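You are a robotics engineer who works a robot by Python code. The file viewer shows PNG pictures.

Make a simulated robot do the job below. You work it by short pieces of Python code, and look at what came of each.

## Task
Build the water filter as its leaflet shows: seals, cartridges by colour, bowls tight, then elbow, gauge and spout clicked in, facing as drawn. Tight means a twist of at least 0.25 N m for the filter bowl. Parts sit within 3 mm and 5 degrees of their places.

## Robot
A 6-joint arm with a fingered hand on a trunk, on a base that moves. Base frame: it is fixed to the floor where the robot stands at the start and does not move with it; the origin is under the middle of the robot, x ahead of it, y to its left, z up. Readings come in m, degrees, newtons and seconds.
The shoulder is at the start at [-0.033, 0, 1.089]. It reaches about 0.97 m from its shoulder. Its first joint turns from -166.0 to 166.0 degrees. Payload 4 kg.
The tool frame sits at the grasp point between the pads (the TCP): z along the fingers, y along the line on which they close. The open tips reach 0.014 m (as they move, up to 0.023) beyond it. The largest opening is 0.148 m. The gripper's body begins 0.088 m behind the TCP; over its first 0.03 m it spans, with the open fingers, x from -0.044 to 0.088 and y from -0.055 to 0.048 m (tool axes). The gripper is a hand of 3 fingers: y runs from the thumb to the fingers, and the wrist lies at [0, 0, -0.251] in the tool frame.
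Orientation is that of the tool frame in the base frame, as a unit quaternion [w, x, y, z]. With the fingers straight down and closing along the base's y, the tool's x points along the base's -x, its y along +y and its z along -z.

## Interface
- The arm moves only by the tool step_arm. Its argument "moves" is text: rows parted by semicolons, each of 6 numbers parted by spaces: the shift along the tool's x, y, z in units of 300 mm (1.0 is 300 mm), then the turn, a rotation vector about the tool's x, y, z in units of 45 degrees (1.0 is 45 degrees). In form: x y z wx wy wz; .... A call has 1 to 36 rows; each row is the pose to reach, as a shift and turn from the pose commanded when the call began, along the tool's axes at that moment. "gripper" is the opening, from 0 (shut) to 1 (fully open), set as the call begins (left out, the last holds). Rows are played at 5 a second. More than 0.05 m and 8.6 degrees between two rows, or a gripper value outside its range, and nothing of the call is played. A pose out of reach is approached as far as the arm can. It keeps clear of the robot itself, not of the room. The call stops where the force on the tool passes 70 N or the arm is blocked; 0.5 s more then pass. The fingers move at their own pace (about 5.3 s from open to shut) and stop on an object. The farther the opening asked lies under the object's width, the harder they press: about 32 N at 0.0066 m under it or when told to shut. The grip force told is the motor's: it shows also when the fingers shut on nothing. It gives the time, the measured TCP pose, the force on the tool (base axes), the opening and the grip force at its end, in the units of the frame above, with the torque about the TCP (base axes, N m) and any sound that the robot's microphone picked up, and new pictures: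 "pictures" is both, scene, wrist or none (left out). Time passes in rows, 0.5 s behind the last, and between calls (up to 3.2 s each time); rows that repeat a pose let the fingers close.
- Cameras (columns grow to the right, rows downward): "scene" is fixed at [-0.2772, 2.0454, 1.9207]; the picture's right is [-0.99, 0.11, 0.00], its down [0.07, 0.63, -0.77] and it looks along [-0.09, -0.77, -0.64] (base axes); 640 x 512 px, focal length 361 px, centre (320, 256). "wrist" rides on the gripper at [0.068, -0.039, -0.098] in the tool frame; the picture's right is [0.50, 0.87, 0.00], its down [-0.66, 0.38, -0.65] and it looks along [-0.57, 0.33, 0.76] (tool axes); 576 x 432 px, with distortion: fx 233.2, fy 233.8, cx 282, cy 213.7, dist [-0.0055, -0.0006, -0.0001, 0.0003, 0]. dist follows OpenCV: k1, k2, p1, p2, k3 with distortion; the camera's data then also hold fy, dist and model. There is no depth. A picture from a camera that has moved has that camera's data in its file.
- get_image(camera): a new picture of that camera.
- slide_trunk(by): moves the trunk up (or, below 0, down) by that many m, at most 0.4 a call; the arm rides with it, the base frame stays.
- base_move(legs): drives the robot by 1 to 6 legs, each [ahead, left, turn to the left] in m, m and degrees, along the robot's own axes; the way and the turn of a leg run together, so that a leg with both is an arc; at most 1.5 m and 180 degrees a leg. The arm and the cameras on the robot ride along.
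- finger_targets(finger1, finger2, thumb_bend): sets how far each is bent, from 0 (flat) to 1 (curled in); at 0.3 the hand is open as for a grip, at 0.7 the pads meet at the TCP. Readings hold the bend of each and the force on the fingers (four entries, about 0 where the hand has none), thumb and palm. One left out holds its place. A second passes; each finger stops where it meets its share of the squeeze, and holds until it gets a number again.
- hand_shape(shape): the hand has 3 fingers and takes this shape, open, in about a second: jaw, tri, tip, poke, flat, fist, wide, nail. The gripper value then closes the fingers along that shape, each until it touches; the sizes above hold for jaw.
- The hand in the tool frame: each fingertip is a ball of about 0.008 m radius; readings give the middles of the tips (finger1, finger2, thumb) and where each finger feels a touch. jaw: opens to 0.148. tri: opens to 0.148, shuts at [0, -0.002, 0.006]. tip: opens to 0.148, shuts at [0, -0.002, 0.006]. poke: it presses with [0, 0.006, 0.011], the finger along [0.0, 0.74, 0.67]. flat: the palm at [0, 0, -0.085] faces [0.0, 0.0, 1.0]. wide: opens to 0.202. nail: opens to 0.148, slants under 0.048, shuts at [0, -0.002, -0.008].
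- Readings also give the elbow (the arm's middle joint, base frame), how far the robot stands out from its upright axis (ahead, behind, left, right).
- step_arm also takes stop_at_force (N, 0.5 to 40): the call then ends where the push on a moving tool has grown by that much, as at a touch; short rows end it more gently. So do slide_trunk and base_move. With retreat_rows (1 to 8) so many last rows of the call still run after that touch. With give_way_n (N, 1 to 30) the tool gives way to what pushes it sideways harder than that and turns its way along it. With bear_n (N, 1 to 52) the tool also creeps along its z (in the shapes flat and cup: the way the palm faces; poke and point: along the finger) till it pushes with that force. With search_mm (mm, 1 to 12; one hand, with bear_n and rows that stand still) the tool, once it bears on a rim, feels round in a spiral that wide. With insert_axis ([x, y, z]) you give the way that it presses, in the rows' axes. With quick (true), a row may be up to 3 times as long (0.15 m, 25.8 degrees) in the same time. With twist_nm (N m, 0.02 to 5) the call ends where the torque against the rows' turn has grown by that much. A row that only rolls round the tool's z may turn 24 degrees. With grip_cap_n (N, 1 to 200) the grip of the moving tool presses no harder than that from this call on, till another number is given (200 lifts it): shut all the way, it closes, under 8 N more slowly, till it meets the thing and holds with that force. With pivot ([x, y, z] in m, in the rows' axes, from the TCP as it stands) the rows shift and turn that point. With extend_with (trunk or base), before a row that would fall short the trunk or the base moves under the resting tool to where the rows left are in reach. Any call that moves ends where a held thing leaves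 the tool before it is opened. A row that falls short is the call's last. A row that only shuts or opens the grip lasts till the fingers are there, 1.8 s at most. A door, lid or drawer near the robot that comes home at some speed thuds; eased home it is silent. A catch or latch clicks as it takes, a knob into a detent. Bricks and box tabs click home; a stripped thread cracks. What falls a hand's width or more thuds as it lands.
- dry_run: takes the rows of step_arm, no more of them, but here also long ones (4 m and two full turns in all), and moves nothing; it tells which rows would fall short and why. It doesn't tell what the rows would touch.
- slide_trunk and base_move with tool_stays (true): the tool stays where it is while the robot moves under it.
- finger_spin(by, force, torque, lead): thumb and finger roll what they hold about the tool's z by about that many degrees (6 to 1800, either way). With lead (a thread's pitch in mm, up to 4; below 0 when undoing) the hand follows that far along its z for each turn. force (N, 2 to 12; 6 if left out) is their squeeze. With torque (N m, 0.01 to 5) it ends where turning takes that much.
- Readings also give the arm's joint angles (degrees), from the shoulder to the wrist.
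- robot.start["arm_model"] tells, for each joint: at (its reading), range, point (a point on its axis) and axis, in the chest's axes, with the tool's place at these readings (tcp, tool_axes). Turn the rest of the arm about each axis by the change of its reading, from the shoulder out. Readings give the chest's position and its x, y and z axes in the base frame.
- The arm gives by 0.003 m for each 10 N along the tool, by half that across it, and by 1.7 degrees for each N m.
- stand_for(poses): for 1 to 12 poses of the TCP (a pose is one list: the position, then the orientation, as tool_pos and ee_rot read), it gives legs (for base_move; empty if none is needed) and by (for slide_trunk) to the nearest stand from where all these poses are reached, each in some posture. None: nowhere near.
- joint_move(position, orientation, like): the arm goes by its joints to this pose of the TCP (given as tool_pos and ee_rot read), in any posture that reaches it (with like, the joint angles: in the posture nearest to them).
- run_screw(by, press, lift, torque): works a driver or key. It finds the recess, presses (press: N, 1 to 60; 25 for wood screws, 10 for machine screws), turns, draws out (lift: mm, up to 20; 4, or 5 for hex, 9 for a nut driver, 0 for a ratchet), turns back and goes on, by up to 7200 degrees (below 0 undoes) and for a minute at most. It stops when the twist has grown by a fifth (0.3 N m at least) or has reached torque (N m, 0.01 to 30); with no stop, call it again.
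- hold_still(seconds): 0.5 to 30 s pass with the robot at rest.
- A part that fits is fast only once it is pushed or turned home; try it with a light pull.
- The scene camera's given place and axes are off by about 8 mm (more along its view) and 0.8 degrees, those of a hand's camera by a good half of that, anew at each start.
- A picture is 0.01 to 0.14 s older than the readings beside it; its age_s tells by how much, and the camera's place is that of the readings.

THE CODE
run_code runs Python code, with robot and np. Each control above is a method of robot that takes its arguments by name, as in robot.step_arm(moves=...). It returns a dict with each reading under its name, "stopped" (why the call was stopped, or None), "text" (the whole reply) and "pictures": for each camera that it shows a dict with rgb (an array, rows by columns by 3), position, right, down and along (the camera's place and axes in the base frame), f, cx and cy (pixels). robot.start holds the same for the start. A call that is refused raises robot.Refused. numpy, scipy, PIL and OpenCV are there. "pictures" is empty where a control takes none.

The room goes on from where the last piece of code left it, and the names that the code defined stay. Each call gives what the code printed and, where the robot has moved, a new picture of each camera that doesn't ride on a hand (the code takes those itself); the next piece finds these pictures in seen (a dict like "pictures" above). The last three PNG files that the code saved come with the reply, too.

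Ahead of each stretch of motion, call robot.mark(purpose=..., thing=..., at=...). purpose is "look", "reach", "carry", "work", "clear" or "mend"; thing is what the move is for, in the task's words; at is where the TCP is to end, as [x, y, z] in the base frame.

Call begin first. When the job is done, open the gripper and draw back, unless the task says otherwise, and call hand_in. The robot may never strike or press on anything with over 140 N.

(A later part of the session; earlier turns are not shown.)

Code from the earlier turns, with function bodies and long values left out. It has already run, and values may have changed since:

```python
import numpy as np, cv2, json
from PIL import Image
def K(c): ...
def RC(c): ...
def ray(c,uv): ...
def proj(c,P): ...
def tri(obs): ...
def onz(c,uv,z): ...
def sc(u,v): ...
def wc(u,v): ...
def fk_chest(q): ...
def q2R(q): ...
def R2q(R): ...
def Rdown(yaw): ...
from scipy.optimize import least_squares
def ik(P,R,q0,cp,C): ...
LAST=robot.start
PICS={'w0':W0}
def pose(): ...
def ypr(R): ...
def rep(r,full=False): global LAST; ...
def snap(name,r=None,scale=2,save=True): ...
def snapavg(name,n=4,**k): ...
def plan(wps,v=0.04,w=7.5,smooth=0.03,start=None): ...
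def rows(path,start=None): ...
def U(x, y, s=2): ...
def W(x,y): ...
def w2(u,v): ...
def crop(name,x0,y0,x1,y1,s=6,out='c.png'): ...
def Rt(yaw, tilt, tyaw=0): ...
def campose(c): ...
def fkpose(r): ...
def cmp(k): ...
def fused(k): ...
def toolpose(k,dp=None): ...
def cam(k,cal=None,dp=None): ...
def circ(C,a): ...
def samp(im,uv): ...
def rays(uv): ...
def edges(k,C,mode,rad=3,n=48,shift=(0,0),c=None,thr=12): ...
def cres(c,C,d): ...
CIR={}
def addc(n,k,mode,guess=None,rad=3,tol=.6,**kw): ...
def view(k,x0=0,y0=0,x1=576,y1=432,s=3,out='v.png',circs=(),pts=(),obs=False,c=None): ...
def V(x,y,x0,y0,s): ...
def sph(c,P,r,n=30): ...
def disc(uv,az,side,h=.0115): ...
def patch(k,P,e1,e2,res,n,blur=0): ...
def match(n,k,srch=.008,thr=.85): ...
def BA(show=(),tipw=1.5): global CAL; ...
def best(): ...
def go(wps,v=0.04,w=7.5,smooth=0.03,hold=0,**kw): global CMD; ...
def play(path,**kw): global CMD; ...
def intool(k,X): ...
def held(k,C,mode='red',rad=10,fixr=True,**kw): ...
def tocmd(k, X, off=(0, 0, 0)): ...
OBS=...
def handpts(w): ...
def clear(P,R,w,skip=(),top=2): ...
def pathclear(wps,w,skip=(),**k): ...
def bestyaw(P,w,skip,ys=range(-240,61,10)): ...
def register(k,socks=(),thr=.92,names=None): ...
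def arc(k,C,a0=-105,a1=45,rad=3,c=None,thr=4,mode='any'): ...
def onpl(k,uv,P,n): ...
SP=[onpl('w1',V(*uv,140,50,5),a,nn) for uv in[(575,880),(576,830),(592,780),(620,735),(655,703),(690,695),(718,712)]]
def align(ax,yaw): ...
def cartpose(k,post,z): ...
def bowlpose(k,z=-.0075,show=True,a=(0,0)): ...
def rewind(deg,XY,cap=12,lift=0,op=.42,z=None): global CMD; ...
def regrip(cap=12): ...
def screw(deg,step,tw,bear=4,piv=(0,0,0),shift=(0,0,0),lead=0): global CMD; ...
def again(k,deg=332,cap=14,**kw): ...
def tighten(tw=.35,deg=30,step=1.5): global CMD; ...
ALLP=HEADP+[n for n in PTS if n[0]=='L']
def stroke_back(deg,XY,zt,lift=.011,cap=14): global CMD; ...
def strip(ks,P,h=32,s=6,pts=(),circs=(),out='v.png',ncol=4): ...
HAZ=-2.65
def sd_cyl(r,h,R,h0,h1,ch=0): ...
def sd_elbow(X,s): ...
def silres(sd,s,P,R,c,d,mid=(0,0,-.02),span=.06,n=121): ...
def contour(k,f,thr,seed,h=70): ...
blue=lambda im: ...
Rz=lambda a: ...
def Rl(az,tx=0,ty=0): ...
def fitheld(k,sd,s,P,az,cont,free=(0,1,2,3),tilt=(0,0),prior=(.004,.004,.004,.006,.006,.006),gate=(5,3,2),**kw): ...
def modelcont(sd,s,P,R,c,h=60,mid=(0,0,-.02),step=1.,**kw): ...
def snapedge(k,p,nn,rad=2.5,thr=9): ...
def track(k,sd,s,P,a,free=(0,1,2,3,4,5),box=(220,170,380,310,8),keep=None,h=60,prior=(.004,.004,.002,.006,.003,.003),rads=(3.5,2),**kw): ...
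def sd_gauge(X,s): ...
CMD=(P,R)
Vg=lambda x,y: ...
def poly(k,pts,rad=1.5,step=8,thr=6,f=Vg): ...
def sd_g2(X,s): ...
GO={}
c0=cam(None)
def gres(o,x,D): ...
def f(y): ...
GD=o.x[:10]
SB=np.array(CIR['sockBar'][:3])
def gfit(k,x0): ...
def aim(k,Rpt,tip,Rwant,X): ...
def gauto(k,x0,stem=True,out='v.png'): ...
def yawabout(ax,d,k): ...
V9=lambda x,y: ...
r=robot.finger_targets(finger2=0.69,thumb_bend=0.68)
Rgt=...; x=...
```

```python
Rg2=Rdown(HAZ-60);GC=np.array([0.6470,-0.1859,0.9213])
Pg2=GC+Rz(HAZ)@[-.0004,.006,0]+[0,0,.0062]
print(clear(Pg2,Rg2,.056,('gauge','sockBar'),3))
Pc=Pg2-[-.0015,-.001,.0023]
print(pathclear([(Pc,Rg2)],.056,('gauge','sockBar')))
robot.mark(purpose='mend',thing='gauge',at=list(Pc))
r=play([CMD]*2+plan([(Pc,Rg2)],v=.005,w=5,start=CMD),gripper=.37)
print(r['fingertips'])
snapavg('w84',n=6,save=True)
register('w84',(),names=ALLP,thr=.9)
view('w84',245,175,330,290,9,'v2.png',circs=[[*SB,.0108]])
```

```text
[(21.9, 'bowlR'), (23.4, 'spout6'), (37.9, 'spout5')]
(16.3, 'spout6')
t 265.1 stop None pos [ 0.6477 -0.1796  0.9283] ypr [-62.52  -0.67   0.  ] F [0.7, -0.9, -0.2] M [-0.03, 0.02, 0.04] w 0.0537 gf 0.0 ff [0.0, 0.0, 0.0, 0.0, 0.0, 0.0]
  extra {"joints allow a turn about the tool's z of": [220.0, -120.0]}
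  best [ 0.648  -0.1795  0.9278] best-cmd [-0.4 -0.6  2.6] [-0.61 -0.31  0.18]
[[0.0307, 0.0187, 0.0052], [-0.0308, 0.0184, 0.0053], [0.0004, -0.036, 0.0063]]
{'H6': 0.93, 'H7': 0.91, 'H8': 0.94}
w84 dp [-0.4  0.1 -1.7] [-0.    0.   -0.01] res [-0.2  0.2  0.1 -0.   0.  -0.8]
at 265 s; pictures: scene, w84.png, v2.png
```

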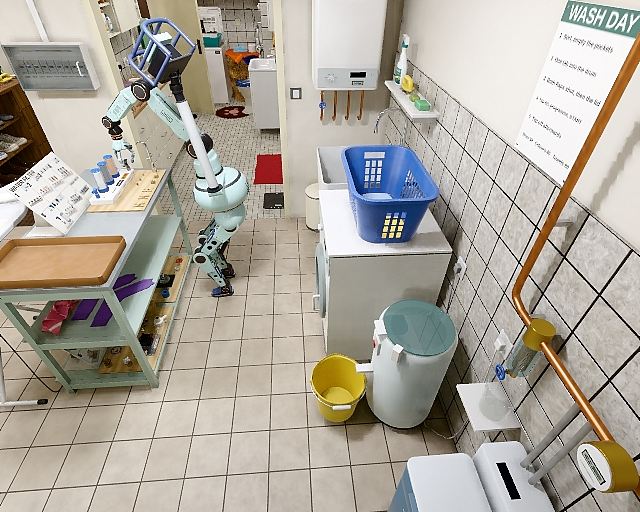

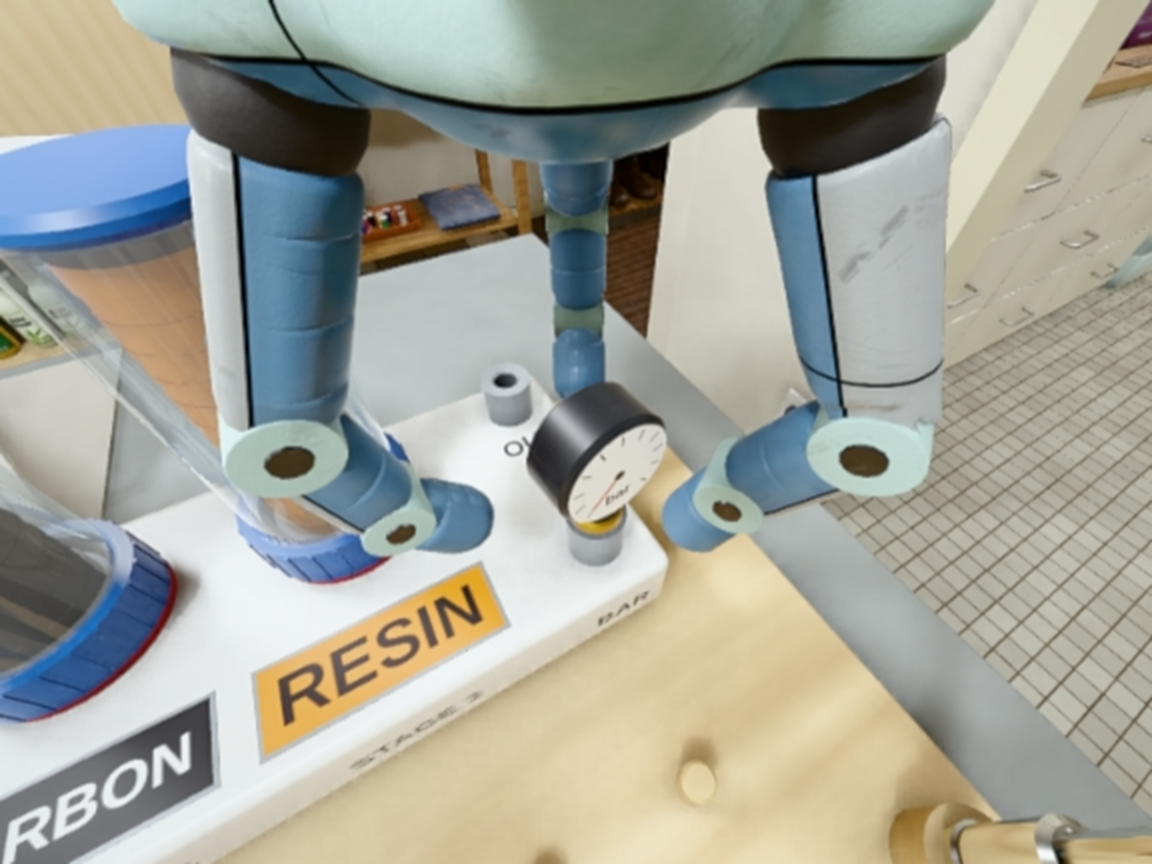

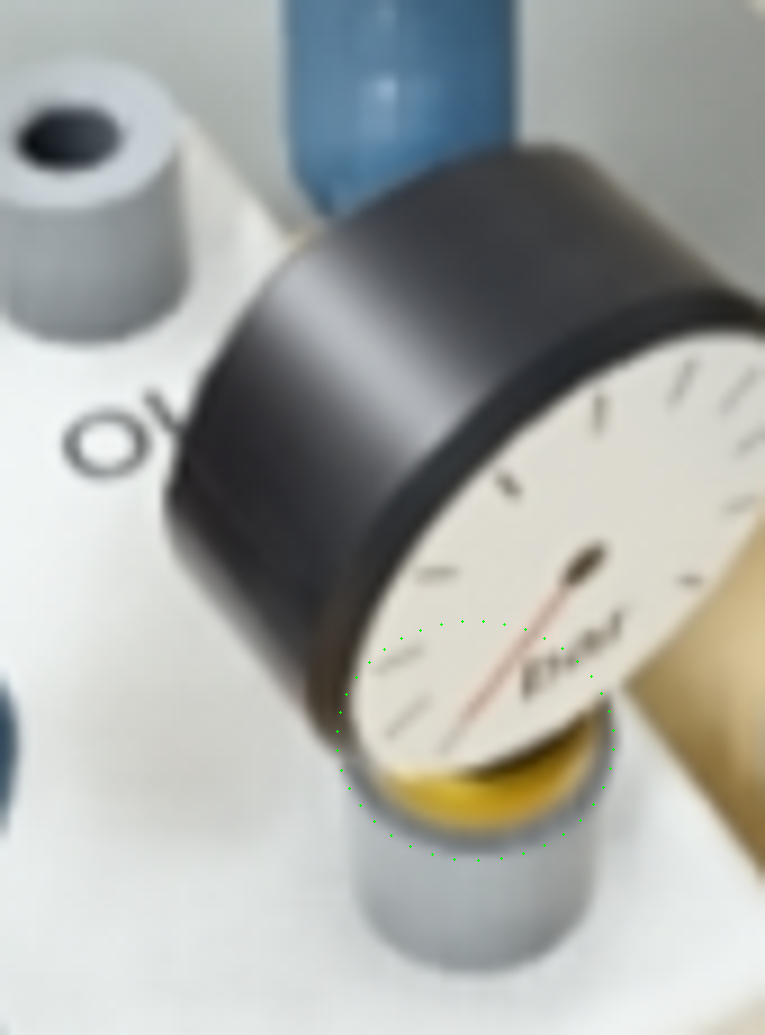

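```python
GO['w84']=dict(t={-4:(408,718),-3:(396,660),-2:(436,573),-1:(509,485),0:(600,415),1:(684,381),2:(738,390),5:(690,581)},f=V9,
  d=poly('w84',[(353,700),(380,590),(470,465),(580,375),(680,333),(750,335)],f=V9),
  s=np.vstack([poly('w84',[(300,715),(240,635),(185,560)],f=V9),poly('w84',[(205,370),(270,270),(360,195),(460,152),(545,142)],f=V9),poly('w84',[(610,172),(670,228),(730,280)],f=V9),poly('w84',[(400,800),(470,829),(540,810),(585,755)],f=V9)]),stem=False)
register('w84',('sockOut',),names=ALLP,thr=.9)
x,Rgt,tipg=gfit('w84',np.r_[intool('w84',GC),.12,0,0])
for t in LAST['fingertips']: print(Rgt.T@(np.array(t)-x[:3]))
view('w84',235,175,345,290,8,'v.png',circs=[[*SB,.0108],[*SB[:2],.8667,.0108],CIR['sockOut'],[*CIR['sockOut'][:3],.0108]])
```

```text
{'H6': 0.94, 'H7': 0.91, 'H8': 0.94}
sockOut w84 48 [ 0.7261 -0.1892  0.8858  0.0049] rms 0.12 med 99.3
w84 dp [-0.1  0.2 -1.5] [-0.03 -0.01  0.08] res [-0.5  0.1 -0.2 -0.2 -0.2 -1. ]
w84 [ -5.7  -2.9   7.2 113.3  -0.1   1.1] 0.31 tip [-0.0047 -0.0028  0.0573] world tip [ 0.6477 -0.185   0.8691] centre [ 0.6478 -0.1853  0.9193] up [ 0.0014 -0.0065  1.    ] az 4.3
[0.0054 0.042  0.0012]
[ 0.0295 -0.0146  0.0023]
[-0.0328 -0.0075  0.0008]
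at 265 s; pictures: v.png
```

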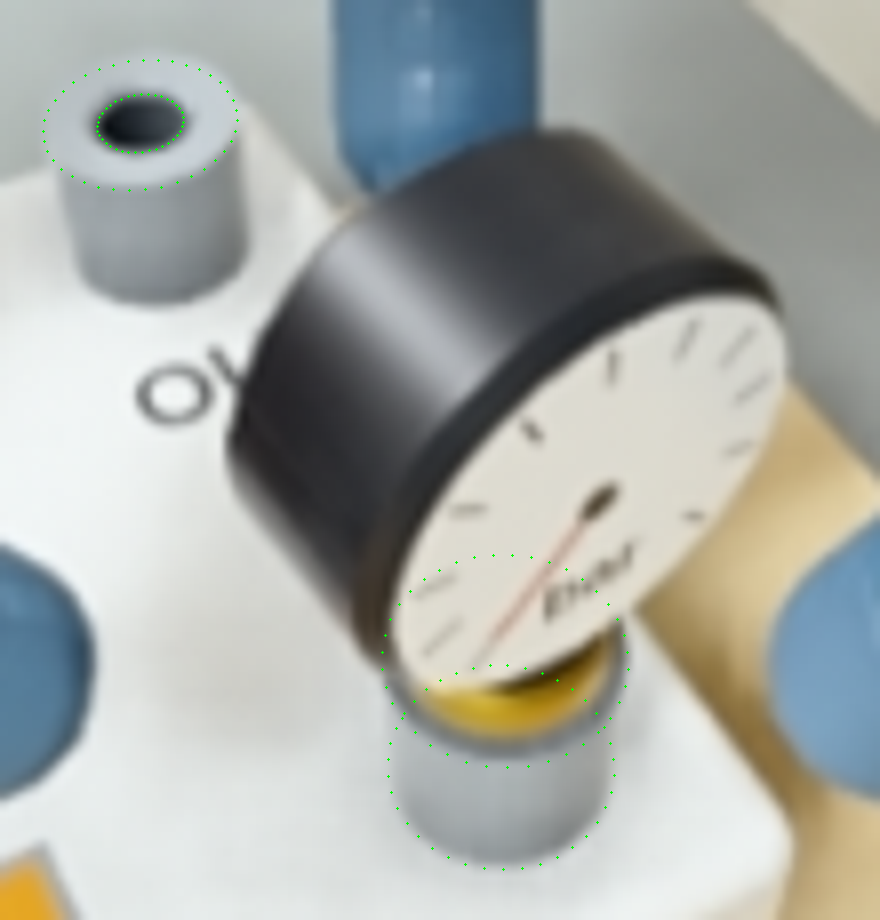

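```python
robot.mark(purpose='reach',thing='gauge',at=list(CMD[0]))
r=play([CMD]*3,gripper=0.1,grip_cap_n=16)
print(r['fingertips'])
snapavg('w85',n=6,save=False)
register('w85',('sockOut',),names=ALLP,thr=.9)
view('w85',235,175,345,290,8,'v.png',circs=[[*SB,.0108],[*SB[:2],.8667,.0108],CIR['sockOut']])
```

```text
t 267.0 stop None pos [ 0.6477 -0.1797  0.928 ] ypr [-62.42  -0.57  -0.06] F [-0.3, -0.3, -0.2] M [-0.04, 0.05, -0.02] w 0.0221 gf 16.0 ff [11.7, 11.2, 0.0, 0.1, 13.3, 0.0]
  extra {'mean force': [-0.28, -0.01, 0.04], 'touch': [[0.009, 0.0057, 0.0037], [-0.012, 0.0039, 0.0053], [-0.0022, -0.0137, 0.0055]], "joints allow a turn about the tool's z of": [220.0, -120.0]}
  best [ 0.648  -0.1796  0.9277] best-cmd [-0.4 -0.7  2.5] [-0.57 -0.26  0.28]
[[0.0135, 0.0081, 0.0038], [-0.0134, 0.0095, 0.0045], [0.0002, -0.0184, 0.0051]]
{'H6': 0.93, 'H7': 0.91, 'H8': 0.95}
sockOut w85 48 [ 0.7279 -0.1896  0.8858  0.0049] rms 0.10 med 99.8
w85 dp [-0.2  0.2 -1.1] [-0.01 -0.    0.02] res [-0.3  0.3  0.1 -0.2 -0.1 -1. ]
at 267 s; pictures: scene, v.png
```

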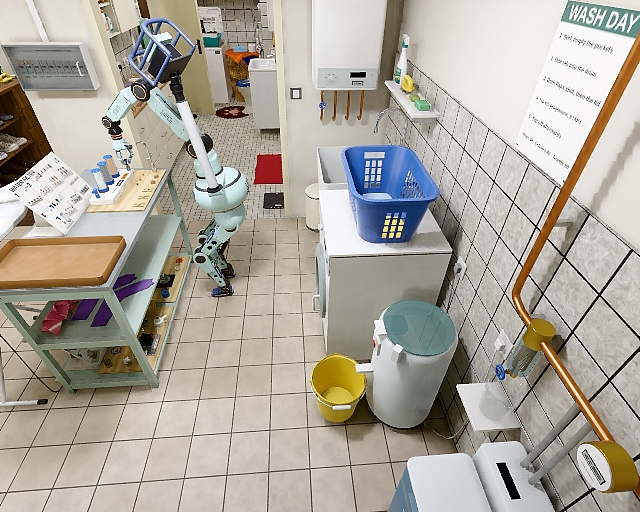

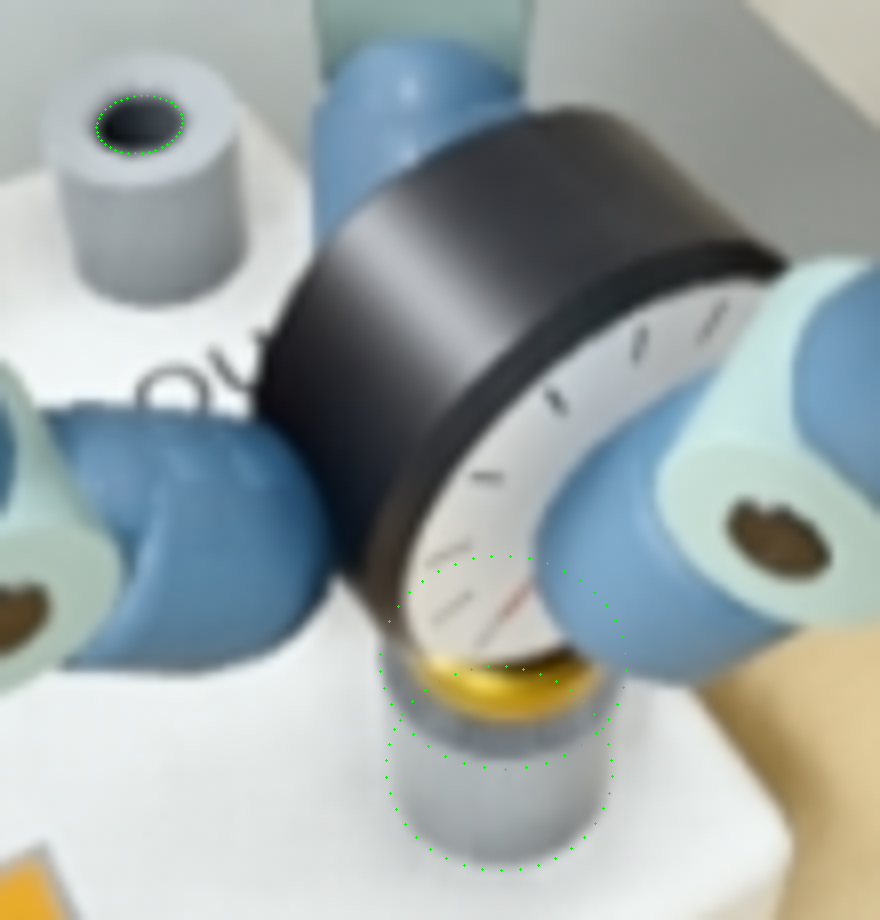

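```python
V8=lambda x,y:V(x,y,235,175,8)
GO['w85']=dict(t={-4:(453,607),-3:(448,555),-2:(486,477),-1:(556,400),0:(641,345),1:(714,322)},f=V8,
  d=poly('w85',[(406,590),(430,500),(510,395),(620,312),(730,278)],f=V8),
  s=np.vstack([poly('w85',[(385,632),(365,606),(348,585)],f=V8),poly('w85',[(280,310),(330,240),(400,175),(490,124),(575,105)],f=V8),poly('w85',[(635,130),(700,185),(765,240)],f=V8),poly('w85',[(440,697),(510,720),(580,697)],f=V8)]),stem=False)
x,Rgt,tipg=gfit('w85',GO['w84']['x'])
for t in LAST['fingertips']: print(Rgt.T@(np.array(t)-x[:3]))
```

```text
w85 [ -7.6  -3.5   6.4 115.6  -1.3   2.9] 0.25 tip [-0.0051 -0.0024  0.0565] world tip [ 0.6481 -0.1852  0.8702] centre [ 0.648  -0.1874  0.9203] up [-0.0017 -0.0438  0.999 ] az 2.1
[0.0014 0.0242 0.0012]
[0.0143 0.0005 0.0019]
[-0.0168  0.0007  0.0012]
at 267 s; pictures: none, as the robot has not moved
```

```python
def gauto2(k,x0,ref='w85',out='v.png'):
    x=np.array(x0);gray=PICS[k]['rgb'].astype(float).mean(2);from scipy.ndimage import grey_closing
    bh=grey_closing(gray,size=(4,4))-gray;yy,xx=np.mgrid[:432,:576]
    for rad in(4.5,2.5,1.5):
        P,R=x[:3],Rl(*x[3:]*1e3);s=list(GD[:7]);xd,rd,rt=GD[7:];s[5]=0;t={}
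        for i in(-4,-3,-2,-1,0,1):
            a=np.radians(27*i);uv=proj(c0,P+R@[-xd,-rt*np.sin(a),rt*np.cos(a)])[0]
            for it in range(4):
                m=(np.hypot(xx-uv[0],yy-uv[1])<3.5)*np.maximum(bh-10,0)
                if m.sum()<5: break
                uv=np.array([(m*xx).sum(),(m*yy).sum()])/m.sum()
            else:
                if rad<4: t[i]=tuple(uv)
        a=np.radians(np.arange(-90,28,3.));p=proj(c0,P+np.c_[-xd+0*a,-rd*np.sin(a),rd*np.cos(a)]@R.T);g=np.gradient(p,axis=0);nn=np.c_[g[:,1],-g[:,0]];nn/=np.linalg.norm(nn,axis=1)[:,None]
        d=snapedge(k,p,nn,rad,6)
        p,nn=modelcont(sd_g2,s,P,R,c0,55,mid=(0,0,-.008),span=.05,n=51);m=np.linalg.norm(p[:,None]-GO[ref]['s'][None],axis=2).min(1)<3.5
        e=snapedge(k,p[m],nn[m],rad,7)
        GO[k]=dict(t=t,d=d,s=e,stem=False,f=lambda a,b:(a,b))
        x=least_squares(lambda x:gres(GO[k],x,GD),x,x_scale=1e-3,loss='soft_l1' if rad>4 else 'cauchy').x
    x,R,tip=gfit(k,x)
    view(k,235,175,345,290,8,out,circs=[[*SB,.0108]]);im=np.array(Image.open(out))
    p,_=modelcont(sd_g2,s,x[:3],R,c0,55,mid=(0,0,-.008),span=.05,n=51)
    for q,col in((p,(0,255,255)),(e,(255,0,0)),(d,(255,0,0)),(list(t.values()),(255,0,255))):
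        for uv in q: cv2.circle(im,(int(round((575-uv[0]-235+.5)*8-.5)),int(round((431-uv[1]-175+.5)*8-.5))),2,col,-1)
    Image.fromarray(im).save(out);return x,R,tip
Pn,Rn=aim('w85',Rgt,tipg,Rz(-2.55),(0.6478,-0.1855,0.8704));print(Pn-CMD[0],ypr(Rn))
robot.mark(purpose='work',thing='gauge',at=list(Pn))
r=go([(Pn,Rn)],v=.002,w=1.8,stop_at_force=4)
print(r['fingertips'])
snapavg('w86',n=6,save=False)
register('w86',('sockOut',),names=ALLP,thr=.9)
x,Rgt,tipg=gauto2('w86',GO['w85']['x'])
```

```text
[ 0.0005  0.0022 -0.0001] [-67.2862  -2.1857  -1.2442]
t 268.1 stop None pos [ 0.6477 -0.1762  0.928 ] ypr [-67.13  -2.51  -1.09] F [0.3, -1.7, -0.2] M [-0.03, 0.01, 0.05] w 0.0221 gf 16.2 ff [11.0, 12.8, 0.0, 0.0, 15.0, 0.1]
  extra {'touch': [[0.0092, 0.0063, 0.0043], [-0.012, 0.0043, 0.0043], [-0.0025, -0.0128, 0.0046]], "joints allow a turn about the tool's z of": [210.0, -130.0]}
  best [ 0.6482 -0.1772  0.9274] best-cmd [-0.7 -0.6  2.3] [-0.27 -0.23  0.17]
[[0.0135, 0.0081, 0.0038], [-0.0152, 0.0085, 0.0057], [0.0002, -0.0184, 0.0051]]
{'H6': 0.94, 'H7': 0.92, 'H8': 0.95}
sockOut w86 47 [ 0.7272 -0.19    0.8858  0.0049] rms 0.14 med 103.5
w86 dp [ 0.4  0.4 -1.1] [-0.02 -0.01  0.05] res [-0.3  0.2 -0.1 -0.1 -0.2 -1. ]
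w86 [ -7.6  -4.    6.1 116.4  -1.1   2.6] 0.28 tip [-0.0053 -0.003   0.0562] world tip [ 0.6477 -0.1852  0.8705] centre [ 0.6478 -0.1853  0.9207] up [ 0.0012 -0.002   1.    ] az -3.5
at 268 s; pictures: scene, v.png
```

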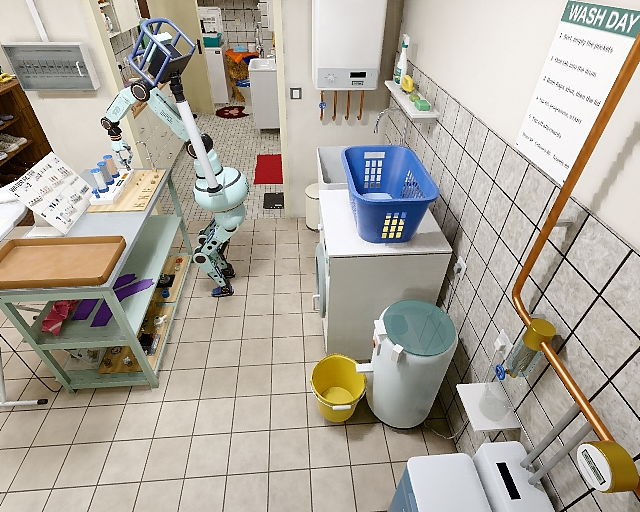

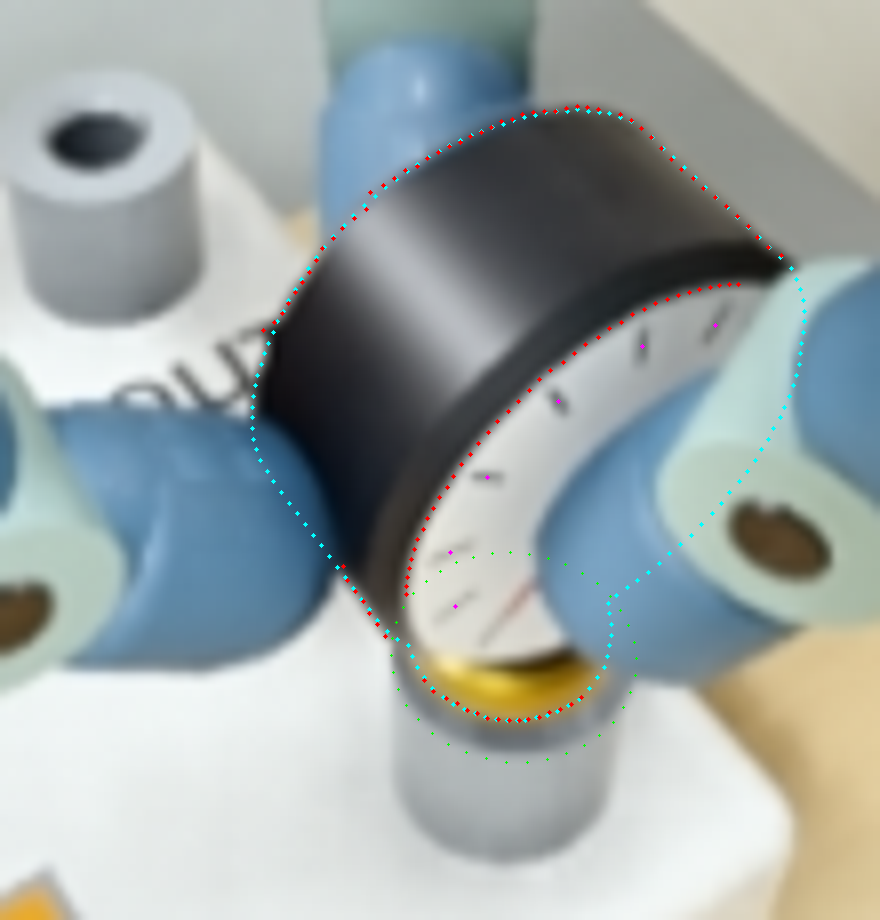

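```python
Pn,Rn=yawabout(np.array([.6478,-.1853,.92]),.4,'w86');Pn=Pn-[0,0,.006]
robot.mark(purpose='work',thing='gauge',at=list(Pn))
r=go([(Pn,Rn)],v=.0012,w=1,stop_at_force=14)
print(r['fingertips'])
snapavg('w87',n=6,save=False)
register('w87',('sockOut',),names=ALLP,thr=.9)
x,Rgt,tipg=gauto2('w87',GO['w86']['x'])
```

```text
t 269.7 stop None pos [ 0.6481 -0.1769  0.9252] ypr [-67.13  -2.67  -1.12] F [1.1, 0.1, 6.1] M [-0.04, 0.0, -0.02] w 0.0228 gf 15.9 ff [11.4, 13.9, 0.0, 0.1, 16.5, 0.0]
  extra {'touch': [[0.0088, 0.0053, 0.0036], [-0.0111, 0.0035, 0.0045], [-0.0018, -0.0125, 0.0052]], "joints allow a turn about the tool's z of": [210.0, -130.0], 'heard': 'snap'}
  best [ 0.6482 -0.1775  0.9243] best-cmd [-0.7 -0.8  5.3] [-0.35 -0.25 -0.23]
[[0.0135, 0.0081, 0.0038], [-0.0152, 0.0085, 0.0057], [0.0002, -0.0184, 0.0051]]
{'H6': 0.94, 'H7': 0.91, 'H8': 0.95}
sockOut w87 48 [ 0.7274 -0.1903  0.8858  0.0049] rms 0.12 med 99.3
w87 dp [ 0.2  0.9 -0.9] [-0.01 -0.    0.02] res [-0.2  0.3  0.1 -0.1 -0.1 -1. ]
w87 [ -6.5  -4.6   4.7 116.1  -0.9   4.6] 0.37 tip [-0.0026 -0.0039  0.0548] world tip [ 0.6459 -0.1833  0.8691] centre [ 0.6467 -0.1847  0.9193] up [ 0.0176 -0.029   0.9994] az -3.2
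at 270 s; pictures: scene, v.png
```

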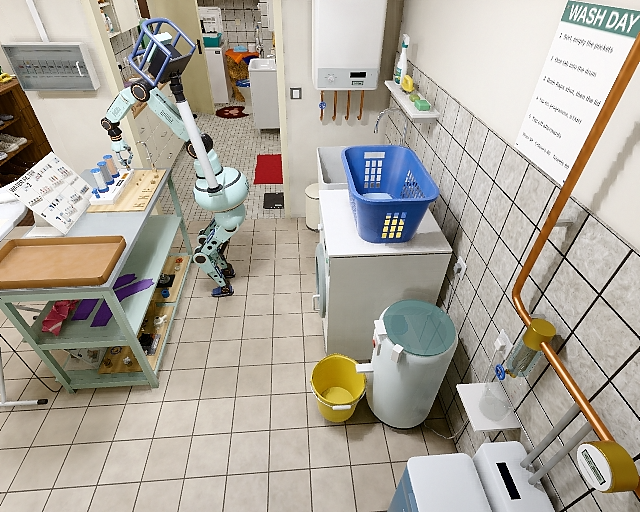

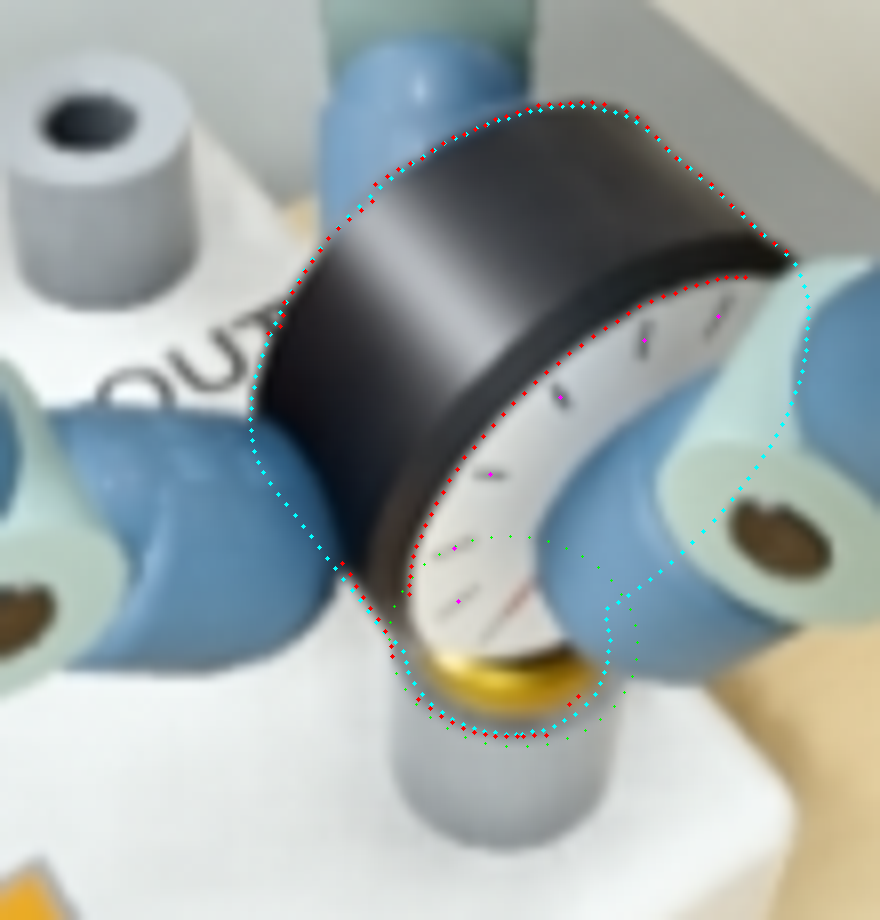

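```python
Pn=CMD[0]+[0,0,.0078]
robot.mark(purpose='work',thing='gauge',at=list(Pn))
r=go([(Pn,None)],v=.0025)
print(r['fingertips'])
snapavg('w88',n=6,save=False)
register('w88',('sockOut',),names=ALLP,thr=.9)
x,Rgt,tipg=gauto2('w88',GO['w86']['x'])
print(SP); print({k:np.round(v,4) for k,v in OBS.items() if 'spout' in k or 'gauge' in k})
print(LAST['joint angles'])
```

```text
t 271.0 stop None pos [ 0.6478 -0.1768  0.9309] ypr [-67.14  -2.45  -0.99] F [0.2, -1.0, 0.0] M [-0.01, -0.01, 0.02] w 0.0222 gf 16.1 ff [10.0, 12.7, 0.0, 0.1, 15.4, 0.0]
  extra {'touch': [[0.0095, 0.0051, 0.004], [-0.0122, 0.0038, 0.0062], [-0.0022, -0.0132, 0.0048]], "joints allow a turn about the tool's z of": [210.0, -130.0], 'heard': 'pop'}
  best [ 0.6479 -0.1773  0.9309] best-cmd [-0.9 -0.7  4. ] [-0.17 -0.34 -0.24]
[[0.0135, 0.0081, 0.0038], [-0.0154, 0.0084, 0.0046], [0.0002, -0.0184, 0.0051]]
{'H6': 0.94, 'H7': 0.91, 'H8': 0.95}
sockOut w88 48 [ 0.7286 -0.1902  0.8858  0.0049] rms 0.12 med 105.6
w88 dp [ 0.3  0.2 -2.2] [-0.01 -0.    0.02] res [-0.3  0.4  0.1 -0.1 -0.2 -0.9]
w88 [ -7.6  -4.3   6.  116.1  -1.9   2.6] 0.3 tip [-0.0052 -0.0026  0.0561] world tip [ 0.6476 -0.1853  0.8728] centre [ 0.6469 -0.1857  0.923 ] up [-0.0131 -0.0085  0.9999] az -3.2
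[array([ 0.512 , -0.2278,  1.0059]), array([ 0.5154, -0.2279,  1.0203]), array([ 0.5231, -0.2282,  1.0295]), array([ 0.5343, -0.2285,  1.034 ]), array([ 0.5478, -0.2289,  1.033 ]), array([ 0.5616, -0.2292,  1.0247]), array([ 0.5731, -0.2296,  1.0097])]
{'gauge': array([ 0.482 , -0.1454,  0.022 ,  0.831 ,  0.903 ]), 'spout': array([ 0.5102, -0.2278,  0.006 ,  0.83  ,  1.02  ]), 'spout_c': array([ 0.5102, -0.2278,  0.014 ,  0.83  ,  0.89  ]), 'spout0': array([ 0.512 , -0.2278,  0.006 ,  0.9999,  1.0119]), 'spout1': array([ 0.5154, -0.2279,  0.006 ,  1.0143,  1.0263]), 'spout2': array([ 0.5231, -0.2282,  0.006 ,  1.0235,  1.0355]), 'spout3': array([ 0.5343, -0.2285,  0.006 ,  1.028 ,  1.04  ]), 'spout4': array([ 0.5478, -0.2289,  0.006 ,  1.027 ,  1.039 ]), 'spout5': array([ 0.5616, -0.2292,  0.006 ,  1.0187,  1.0307]), 'spout6': array([ 0.5731, -0.2296,  0.006 ,  1.0037,  1.0157])}
[19.1, 25.2, 0.0, 96.7, 0.6, 48.5, -42.0]
at 271 s; pictures: scene, v.png
```

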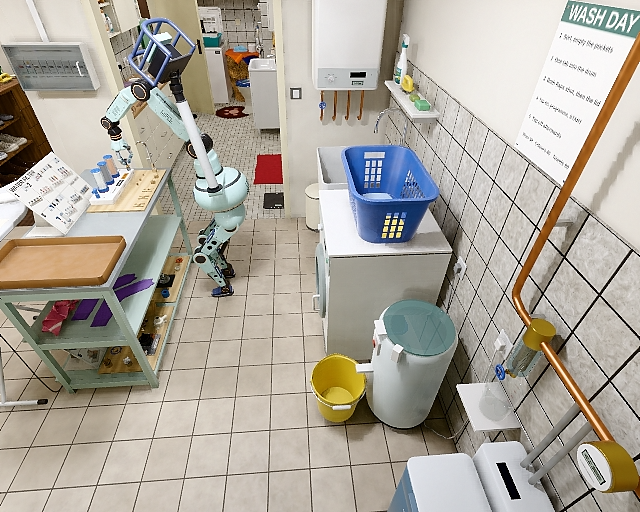

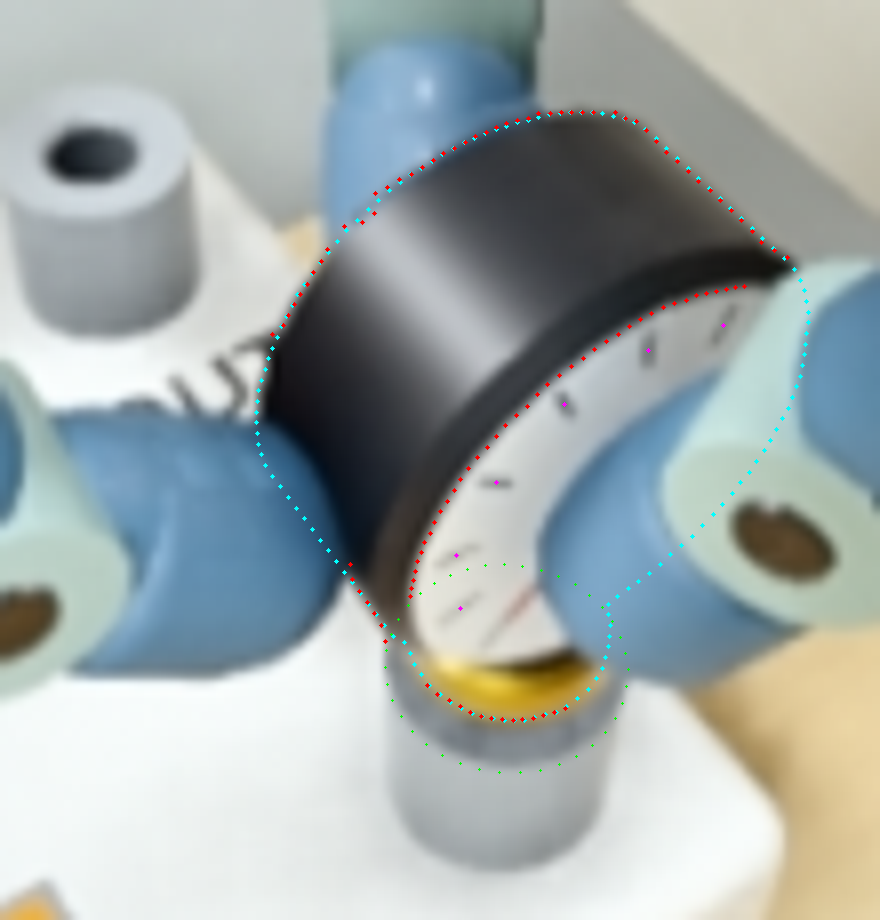

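```python
Pn=CMD[0]+[0,0,.0145]
robot.mark(purpose='mend',thing='gauge',at=list(Pn))
r=go([(Pn,None)],v=.005)
snapavg('w89',n=6,save=False)
register('w89',('sockOut',),names=ALLP,thr=.9)
x,Rgt,tipg=gauto2('w89',GO['w88']['x'])
```

```text
t 272.1 stop None pos [ 0.6476 -0.1773  0.946 ] ypr [-67.13  -2.51  -1.09] F [-0.1, 0.7, -0.3] M [0.01, -0.01, -0.03] w 0.0231 gf 16.0 ff [9.8, 13.8, 0.0, 0.0, 16.8, 0.0]
  extra {'touch': [[0.0085, 0.0054, 0.0033], [-0.0137, 0.0028, 0.0044], [-0.0012, -0.0137, 0.0048]], "joints allow a turn about the tool's z of": [210.0, -130.0]}
  best [ 0.6484 -0.1772  0.9449] best-cmd [-0.4 -0.5  3.5] [-0.21 -0.3  -0.23]
{'H6': 0.94, 'H7': 0.92, 'H8': 0.95}
sockOut w89 48 [ 0.7284 -0.1907  0.8858  0.0049] rms 0.08 med 107.4
w89 dp [-0.1  0.9 -1.9] [-0.01  0.    0.03] res [-0.3  0.3  0.  -0.1 -0.2 -0.9]
w89 [ -7.8  -4.9   6.  117.3  -2.3   2.9] 0.31 tip [-0.0052 -0.0029  0.0561] world tip [ 0.6476 -0.1846  0.887 ] centre [ 0.6468 -0.1853  0.9372] up [-0.0163 -0.0156  0.9997] az -4.4
at 272 s; pictures: scene, v.png
```

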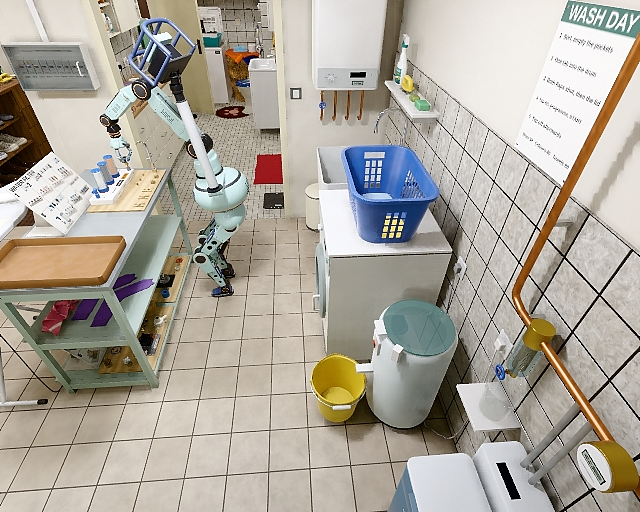

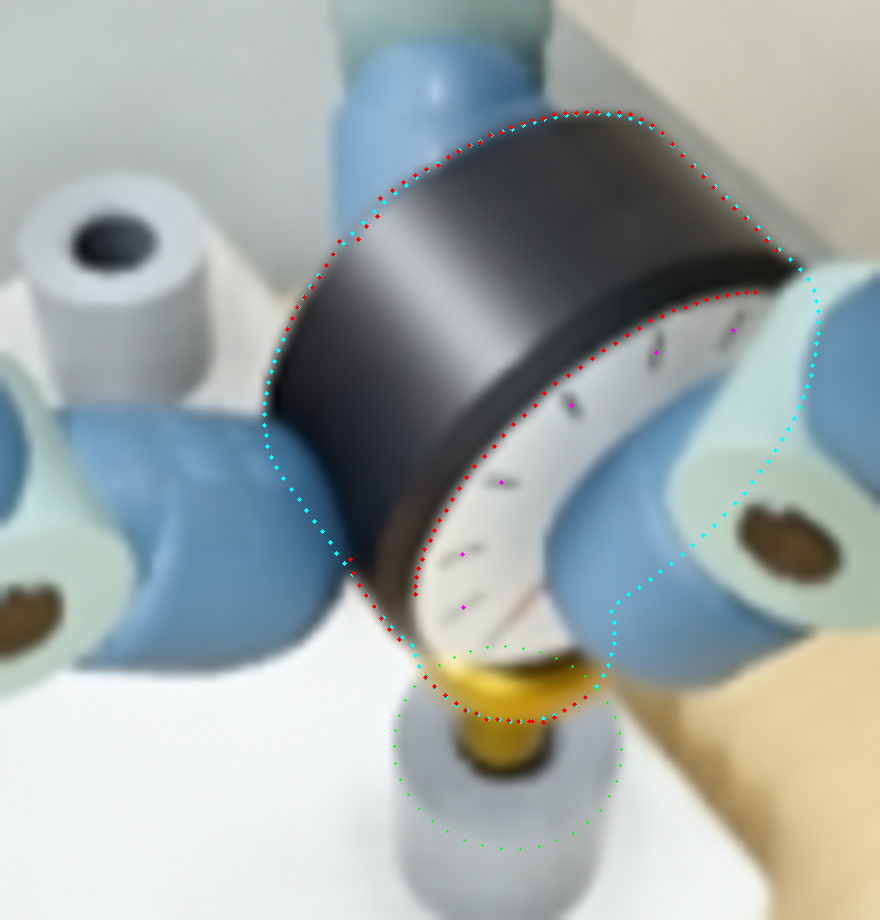

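```python
Pn,Rn=aim('w89',Rgt,tipg,Rz(-2.5),(0.6475,-0.1850,0.8715));print(Pn-CMD[0],ypr(Rn))
robot.mark(purpose='work',thing='gauge',at=list(Pn-[0,0,.007]))
r=go([(Pn,Rn)],v=.003,stop_at_force=3.5)
snapavg('w90',n=6,save=False)
register('w90',('sockOut',),names=ALLP,thr=.9)
x,Rgt,tipg=gauto2('w90',GO['w89']['x'])
```

```text
[ 0.0005  0.0005 -0.0156] [-64.9269  -2.6383  -2.4569]
t 274.0 stop None pos [ 0.6481 -0.1757  0.9302] ypr [-64.94  -3.1   -2.1 ] F [0.6, -0.5, 0.2] M [-0.01, 0.0, 0.01] w 0.023 gf 16.3 ff [8.9, 13.5, 0.1, 0.1, 16.8, 0.0]
  extra {'touch': [[0.0086, 0.0049, 0.0042], [-0.0118, 0.0029, 0.0054], [-0.0026, -0.0141, 0.005]], "joints allow a turn about the tool's z of": [210.0, -130.0]}
  best [ 0.6484 -0.1761  0.9293] best-cmd [-0.9  0.1  3.6] [-0.24 -0.52 -0.11]
{'H6': 0.94, 'H7': 0.91, 'H8': 0.95}
sockOut w90 48 [ 0.7278 -0.1899  0.8858  0.0049] rms 0.14 med 101.0
w90 dp [ 0.1  0.4 -1.2] [-0. -0. -0.] res [-0.2  0.4  0.2 -0.1 -0.  -1. ]
w90 [ -7.7  -4.9   6.  116.9  -2.    2.1] 0.28 tip [-0.0058 -0.0032  0.0561] world tip [ 0.6476 -0.1856  0.8725] centre [ 0.6474 -0.1848  0.9227] up [-0.0049  0.0152  0.9999] az -2.0
at 274 s; pictures: scene, v.png
```

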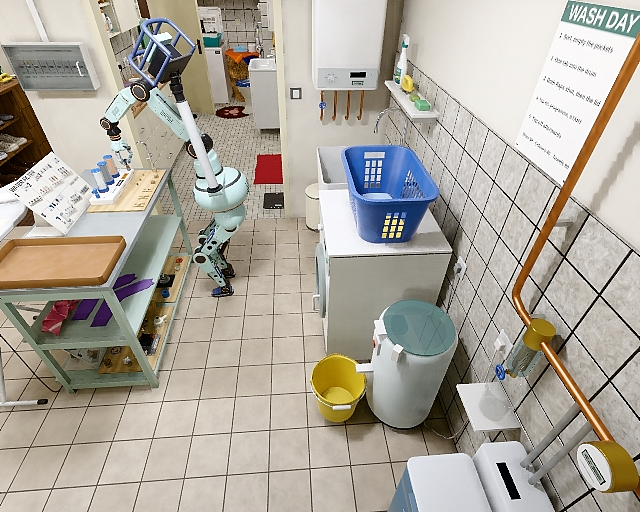

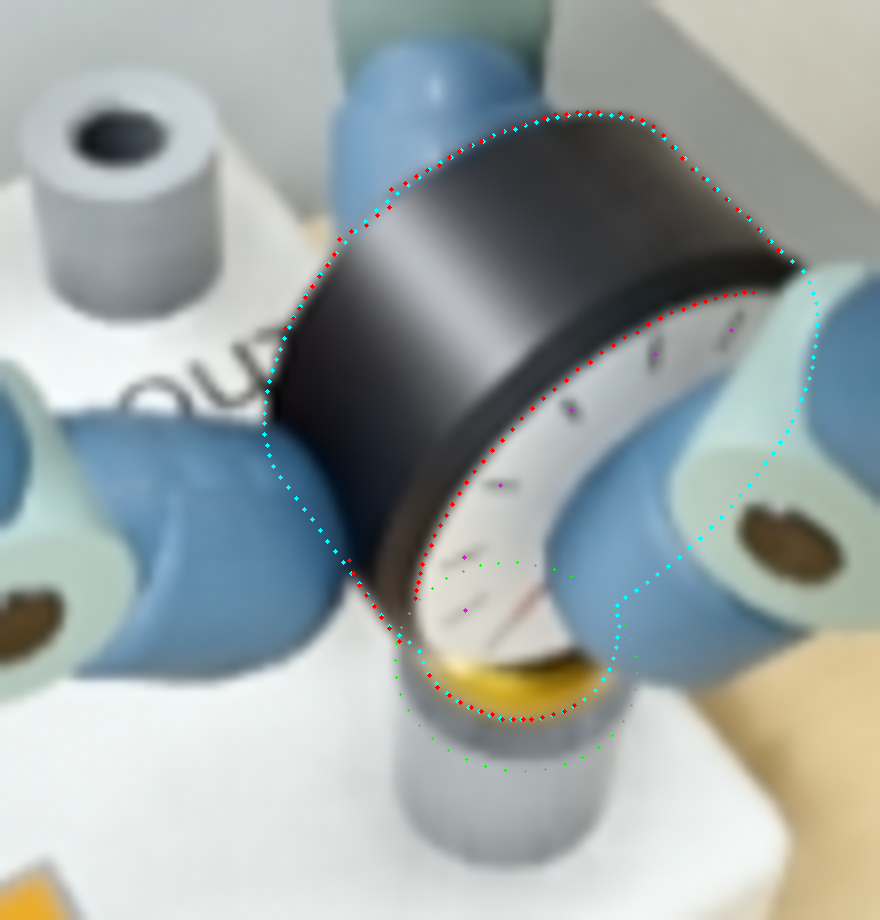

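```python
Pn=CMD[0]+[0,-.0003,-.0092]
robot.mark(purpose='work',thing='gauge',at=list(Pn))
r=go([(Pn,None)],v=.0015,stop_at_force=16)
print(CMD[0])
```

```text
t 276.0 stop None pos [ 0.6495 -0.1763  0.9255] ypr [-64.78  -3.16  -2.2 ] F [-0.2, 1.1, 9.2] M [-0.03, 0.02, -0.06] w 0.0233 gf 16.4 ff [8.6, 15.1, 0.0, 0.0, 19.1, 0.0]
  extra {'touch': [[0.0106, 0.0035, 0.0042], [-0.0131, 0.0032, 0.0046], [-0.0023, -0.0144, 0.0054]], "joints allow a turn about the tool's z of": [210.0, -130.0], 'heard': 'snap'}
  best [ 0.6495 -0.1773  0.9243] best-cmd [ 0.1 -0.8  7.8] [-0.4  -0.46  0.07]
[ 0.6493 -0.1765  0.9165]
at 276 s; pictures: scene
```

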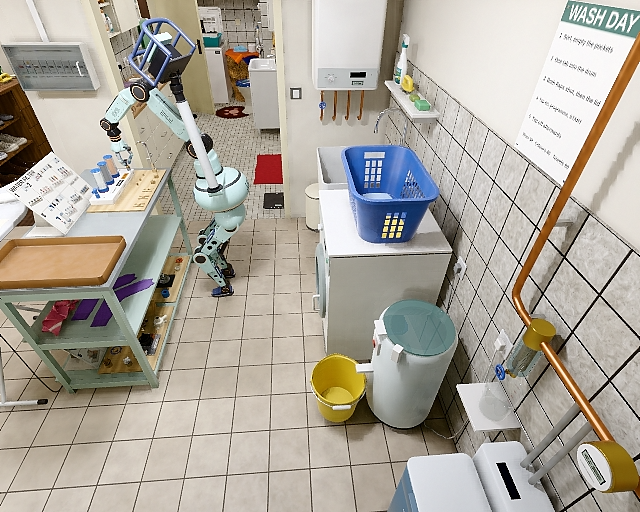

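```python
Pn=np.r_[CMD[0][:2],.9226]
robot.mark(purpose='work',thing='gauge',at=list(Pn))
r=go([(Pn,None)],v=.002,hold=2)
snapavg('w91',n=6,save=False)
register('w91',('sockOut',),names=ALLP,thr=.9)
x,Rgt,tipg=gauto2('w91',GO['w90']['x'])
```

```text
t 277.5 stop None pos [ 0.6488 -0.176   0.9257] ypr [-64.94  -3.01  -2.16] F [-0.4, 1.2, 1.1] M [-0.02, -0.05, -0.04] w 0.0233 gf 11.2 ff [4.7, 10.4, 0.0, 0.1, 13.7, 0.0]
  extra {'mean force': [0.06, 0.7, 0.48], 'touch': [[0.0102, 0.0035, 0.0038], [-0.0127, 0.0025, 0.0041], [-0.0012, -0.014, 0.005]], "joints allow a turn about the tool's z of": [210.0, -130.0]}
  best [ 0.6492 -0.1768  0.9251] best-cmd [-0.2 -0.3  2.5] [-0.24 -0.46 -0.02]
{'H6': 0.94, 'H7': 0.91, 'H8': 0.95}
sockOut w91 48 [ 0.7278 -0.1892  0.8858  0.0049] rms 0.14 med 97.9
w91 dp [-0.1 -0.3 -1.1] [-0.02 -0.    0.01] res [-0.3  0.3  0.  -0.1 -0.1 -1. ]
w91 [ -6.3  -5.2   4.8 117.   -1.8   5. ] 0.35 tip [-0.002  -0.0036  0.0548] world tip [ 0.6456 -0.1833  0.8692] centre [ 0.6466 -0.1847  0.9194] up [ 0.0194 -0.0274  0.9994] az -2.1
at 278 s; pictures: scene, v.png
```

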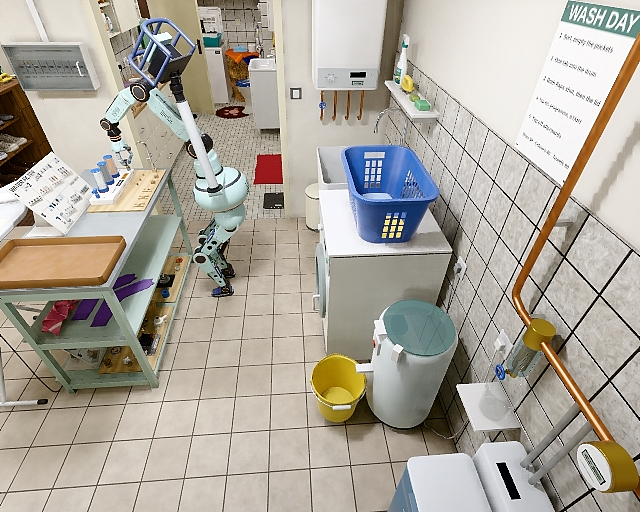

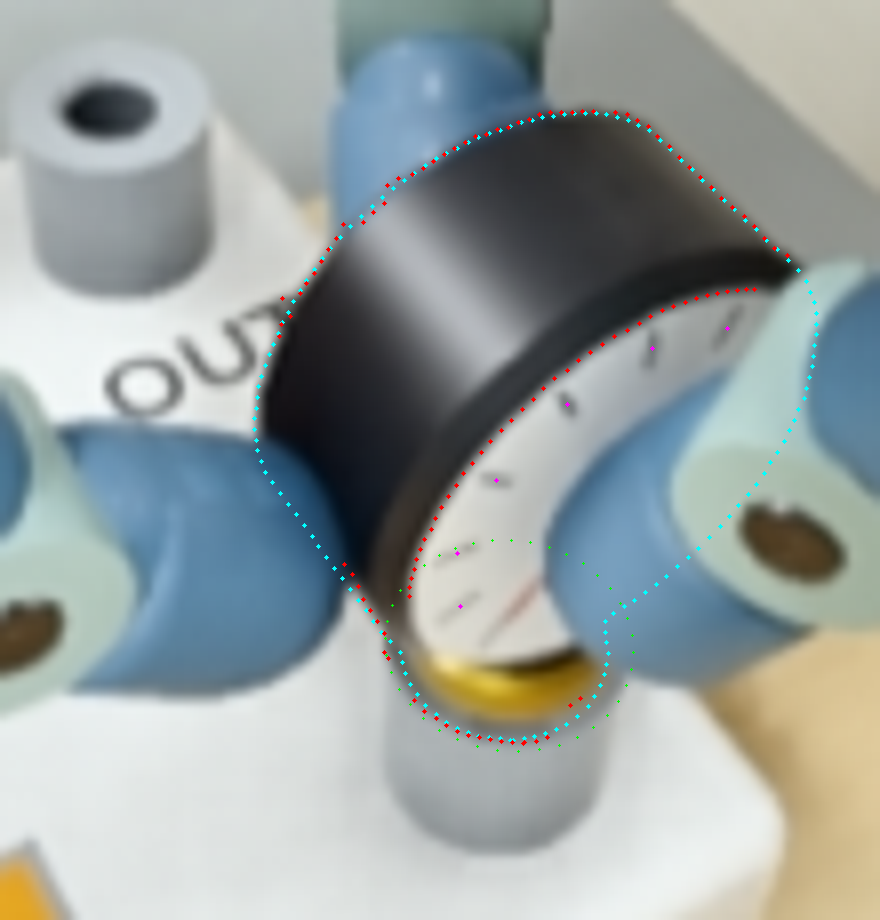

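```python
Pn=CMD[0]+[0,0,.0015]
r=go([(Pn,None)],v=.001,hold=3)
```

```text
t 279.0 stop None pos [ 0.6486 -0.1759  0.926 ] ypr [-64.78  -3.    -2.17] F [-1.1, 1.0, -3.4] M [0.02, -0.01, -0.01] w 0.0228 gf 15.6 ff [8.4, 13.2, 0.0, 0.1, 15.9, 0.1]
  extra {'mean force': [-0.63, 0.79, -3.46], 'touch': [[0.01, 0.0036, 0.0044], [-0.0132, 0.0033, 0.0054], [-0.0028, -0.0133, 0.0046]], "joints allow a turn about the tool's z of": [210.0, -130.0]}
  best [ 0.6489 -0.1766  0.9254] best-cmd [-0.4 -0.1  1.3] [-0.24 -0.45  0.11]
at 279 s; pictures: scene
```

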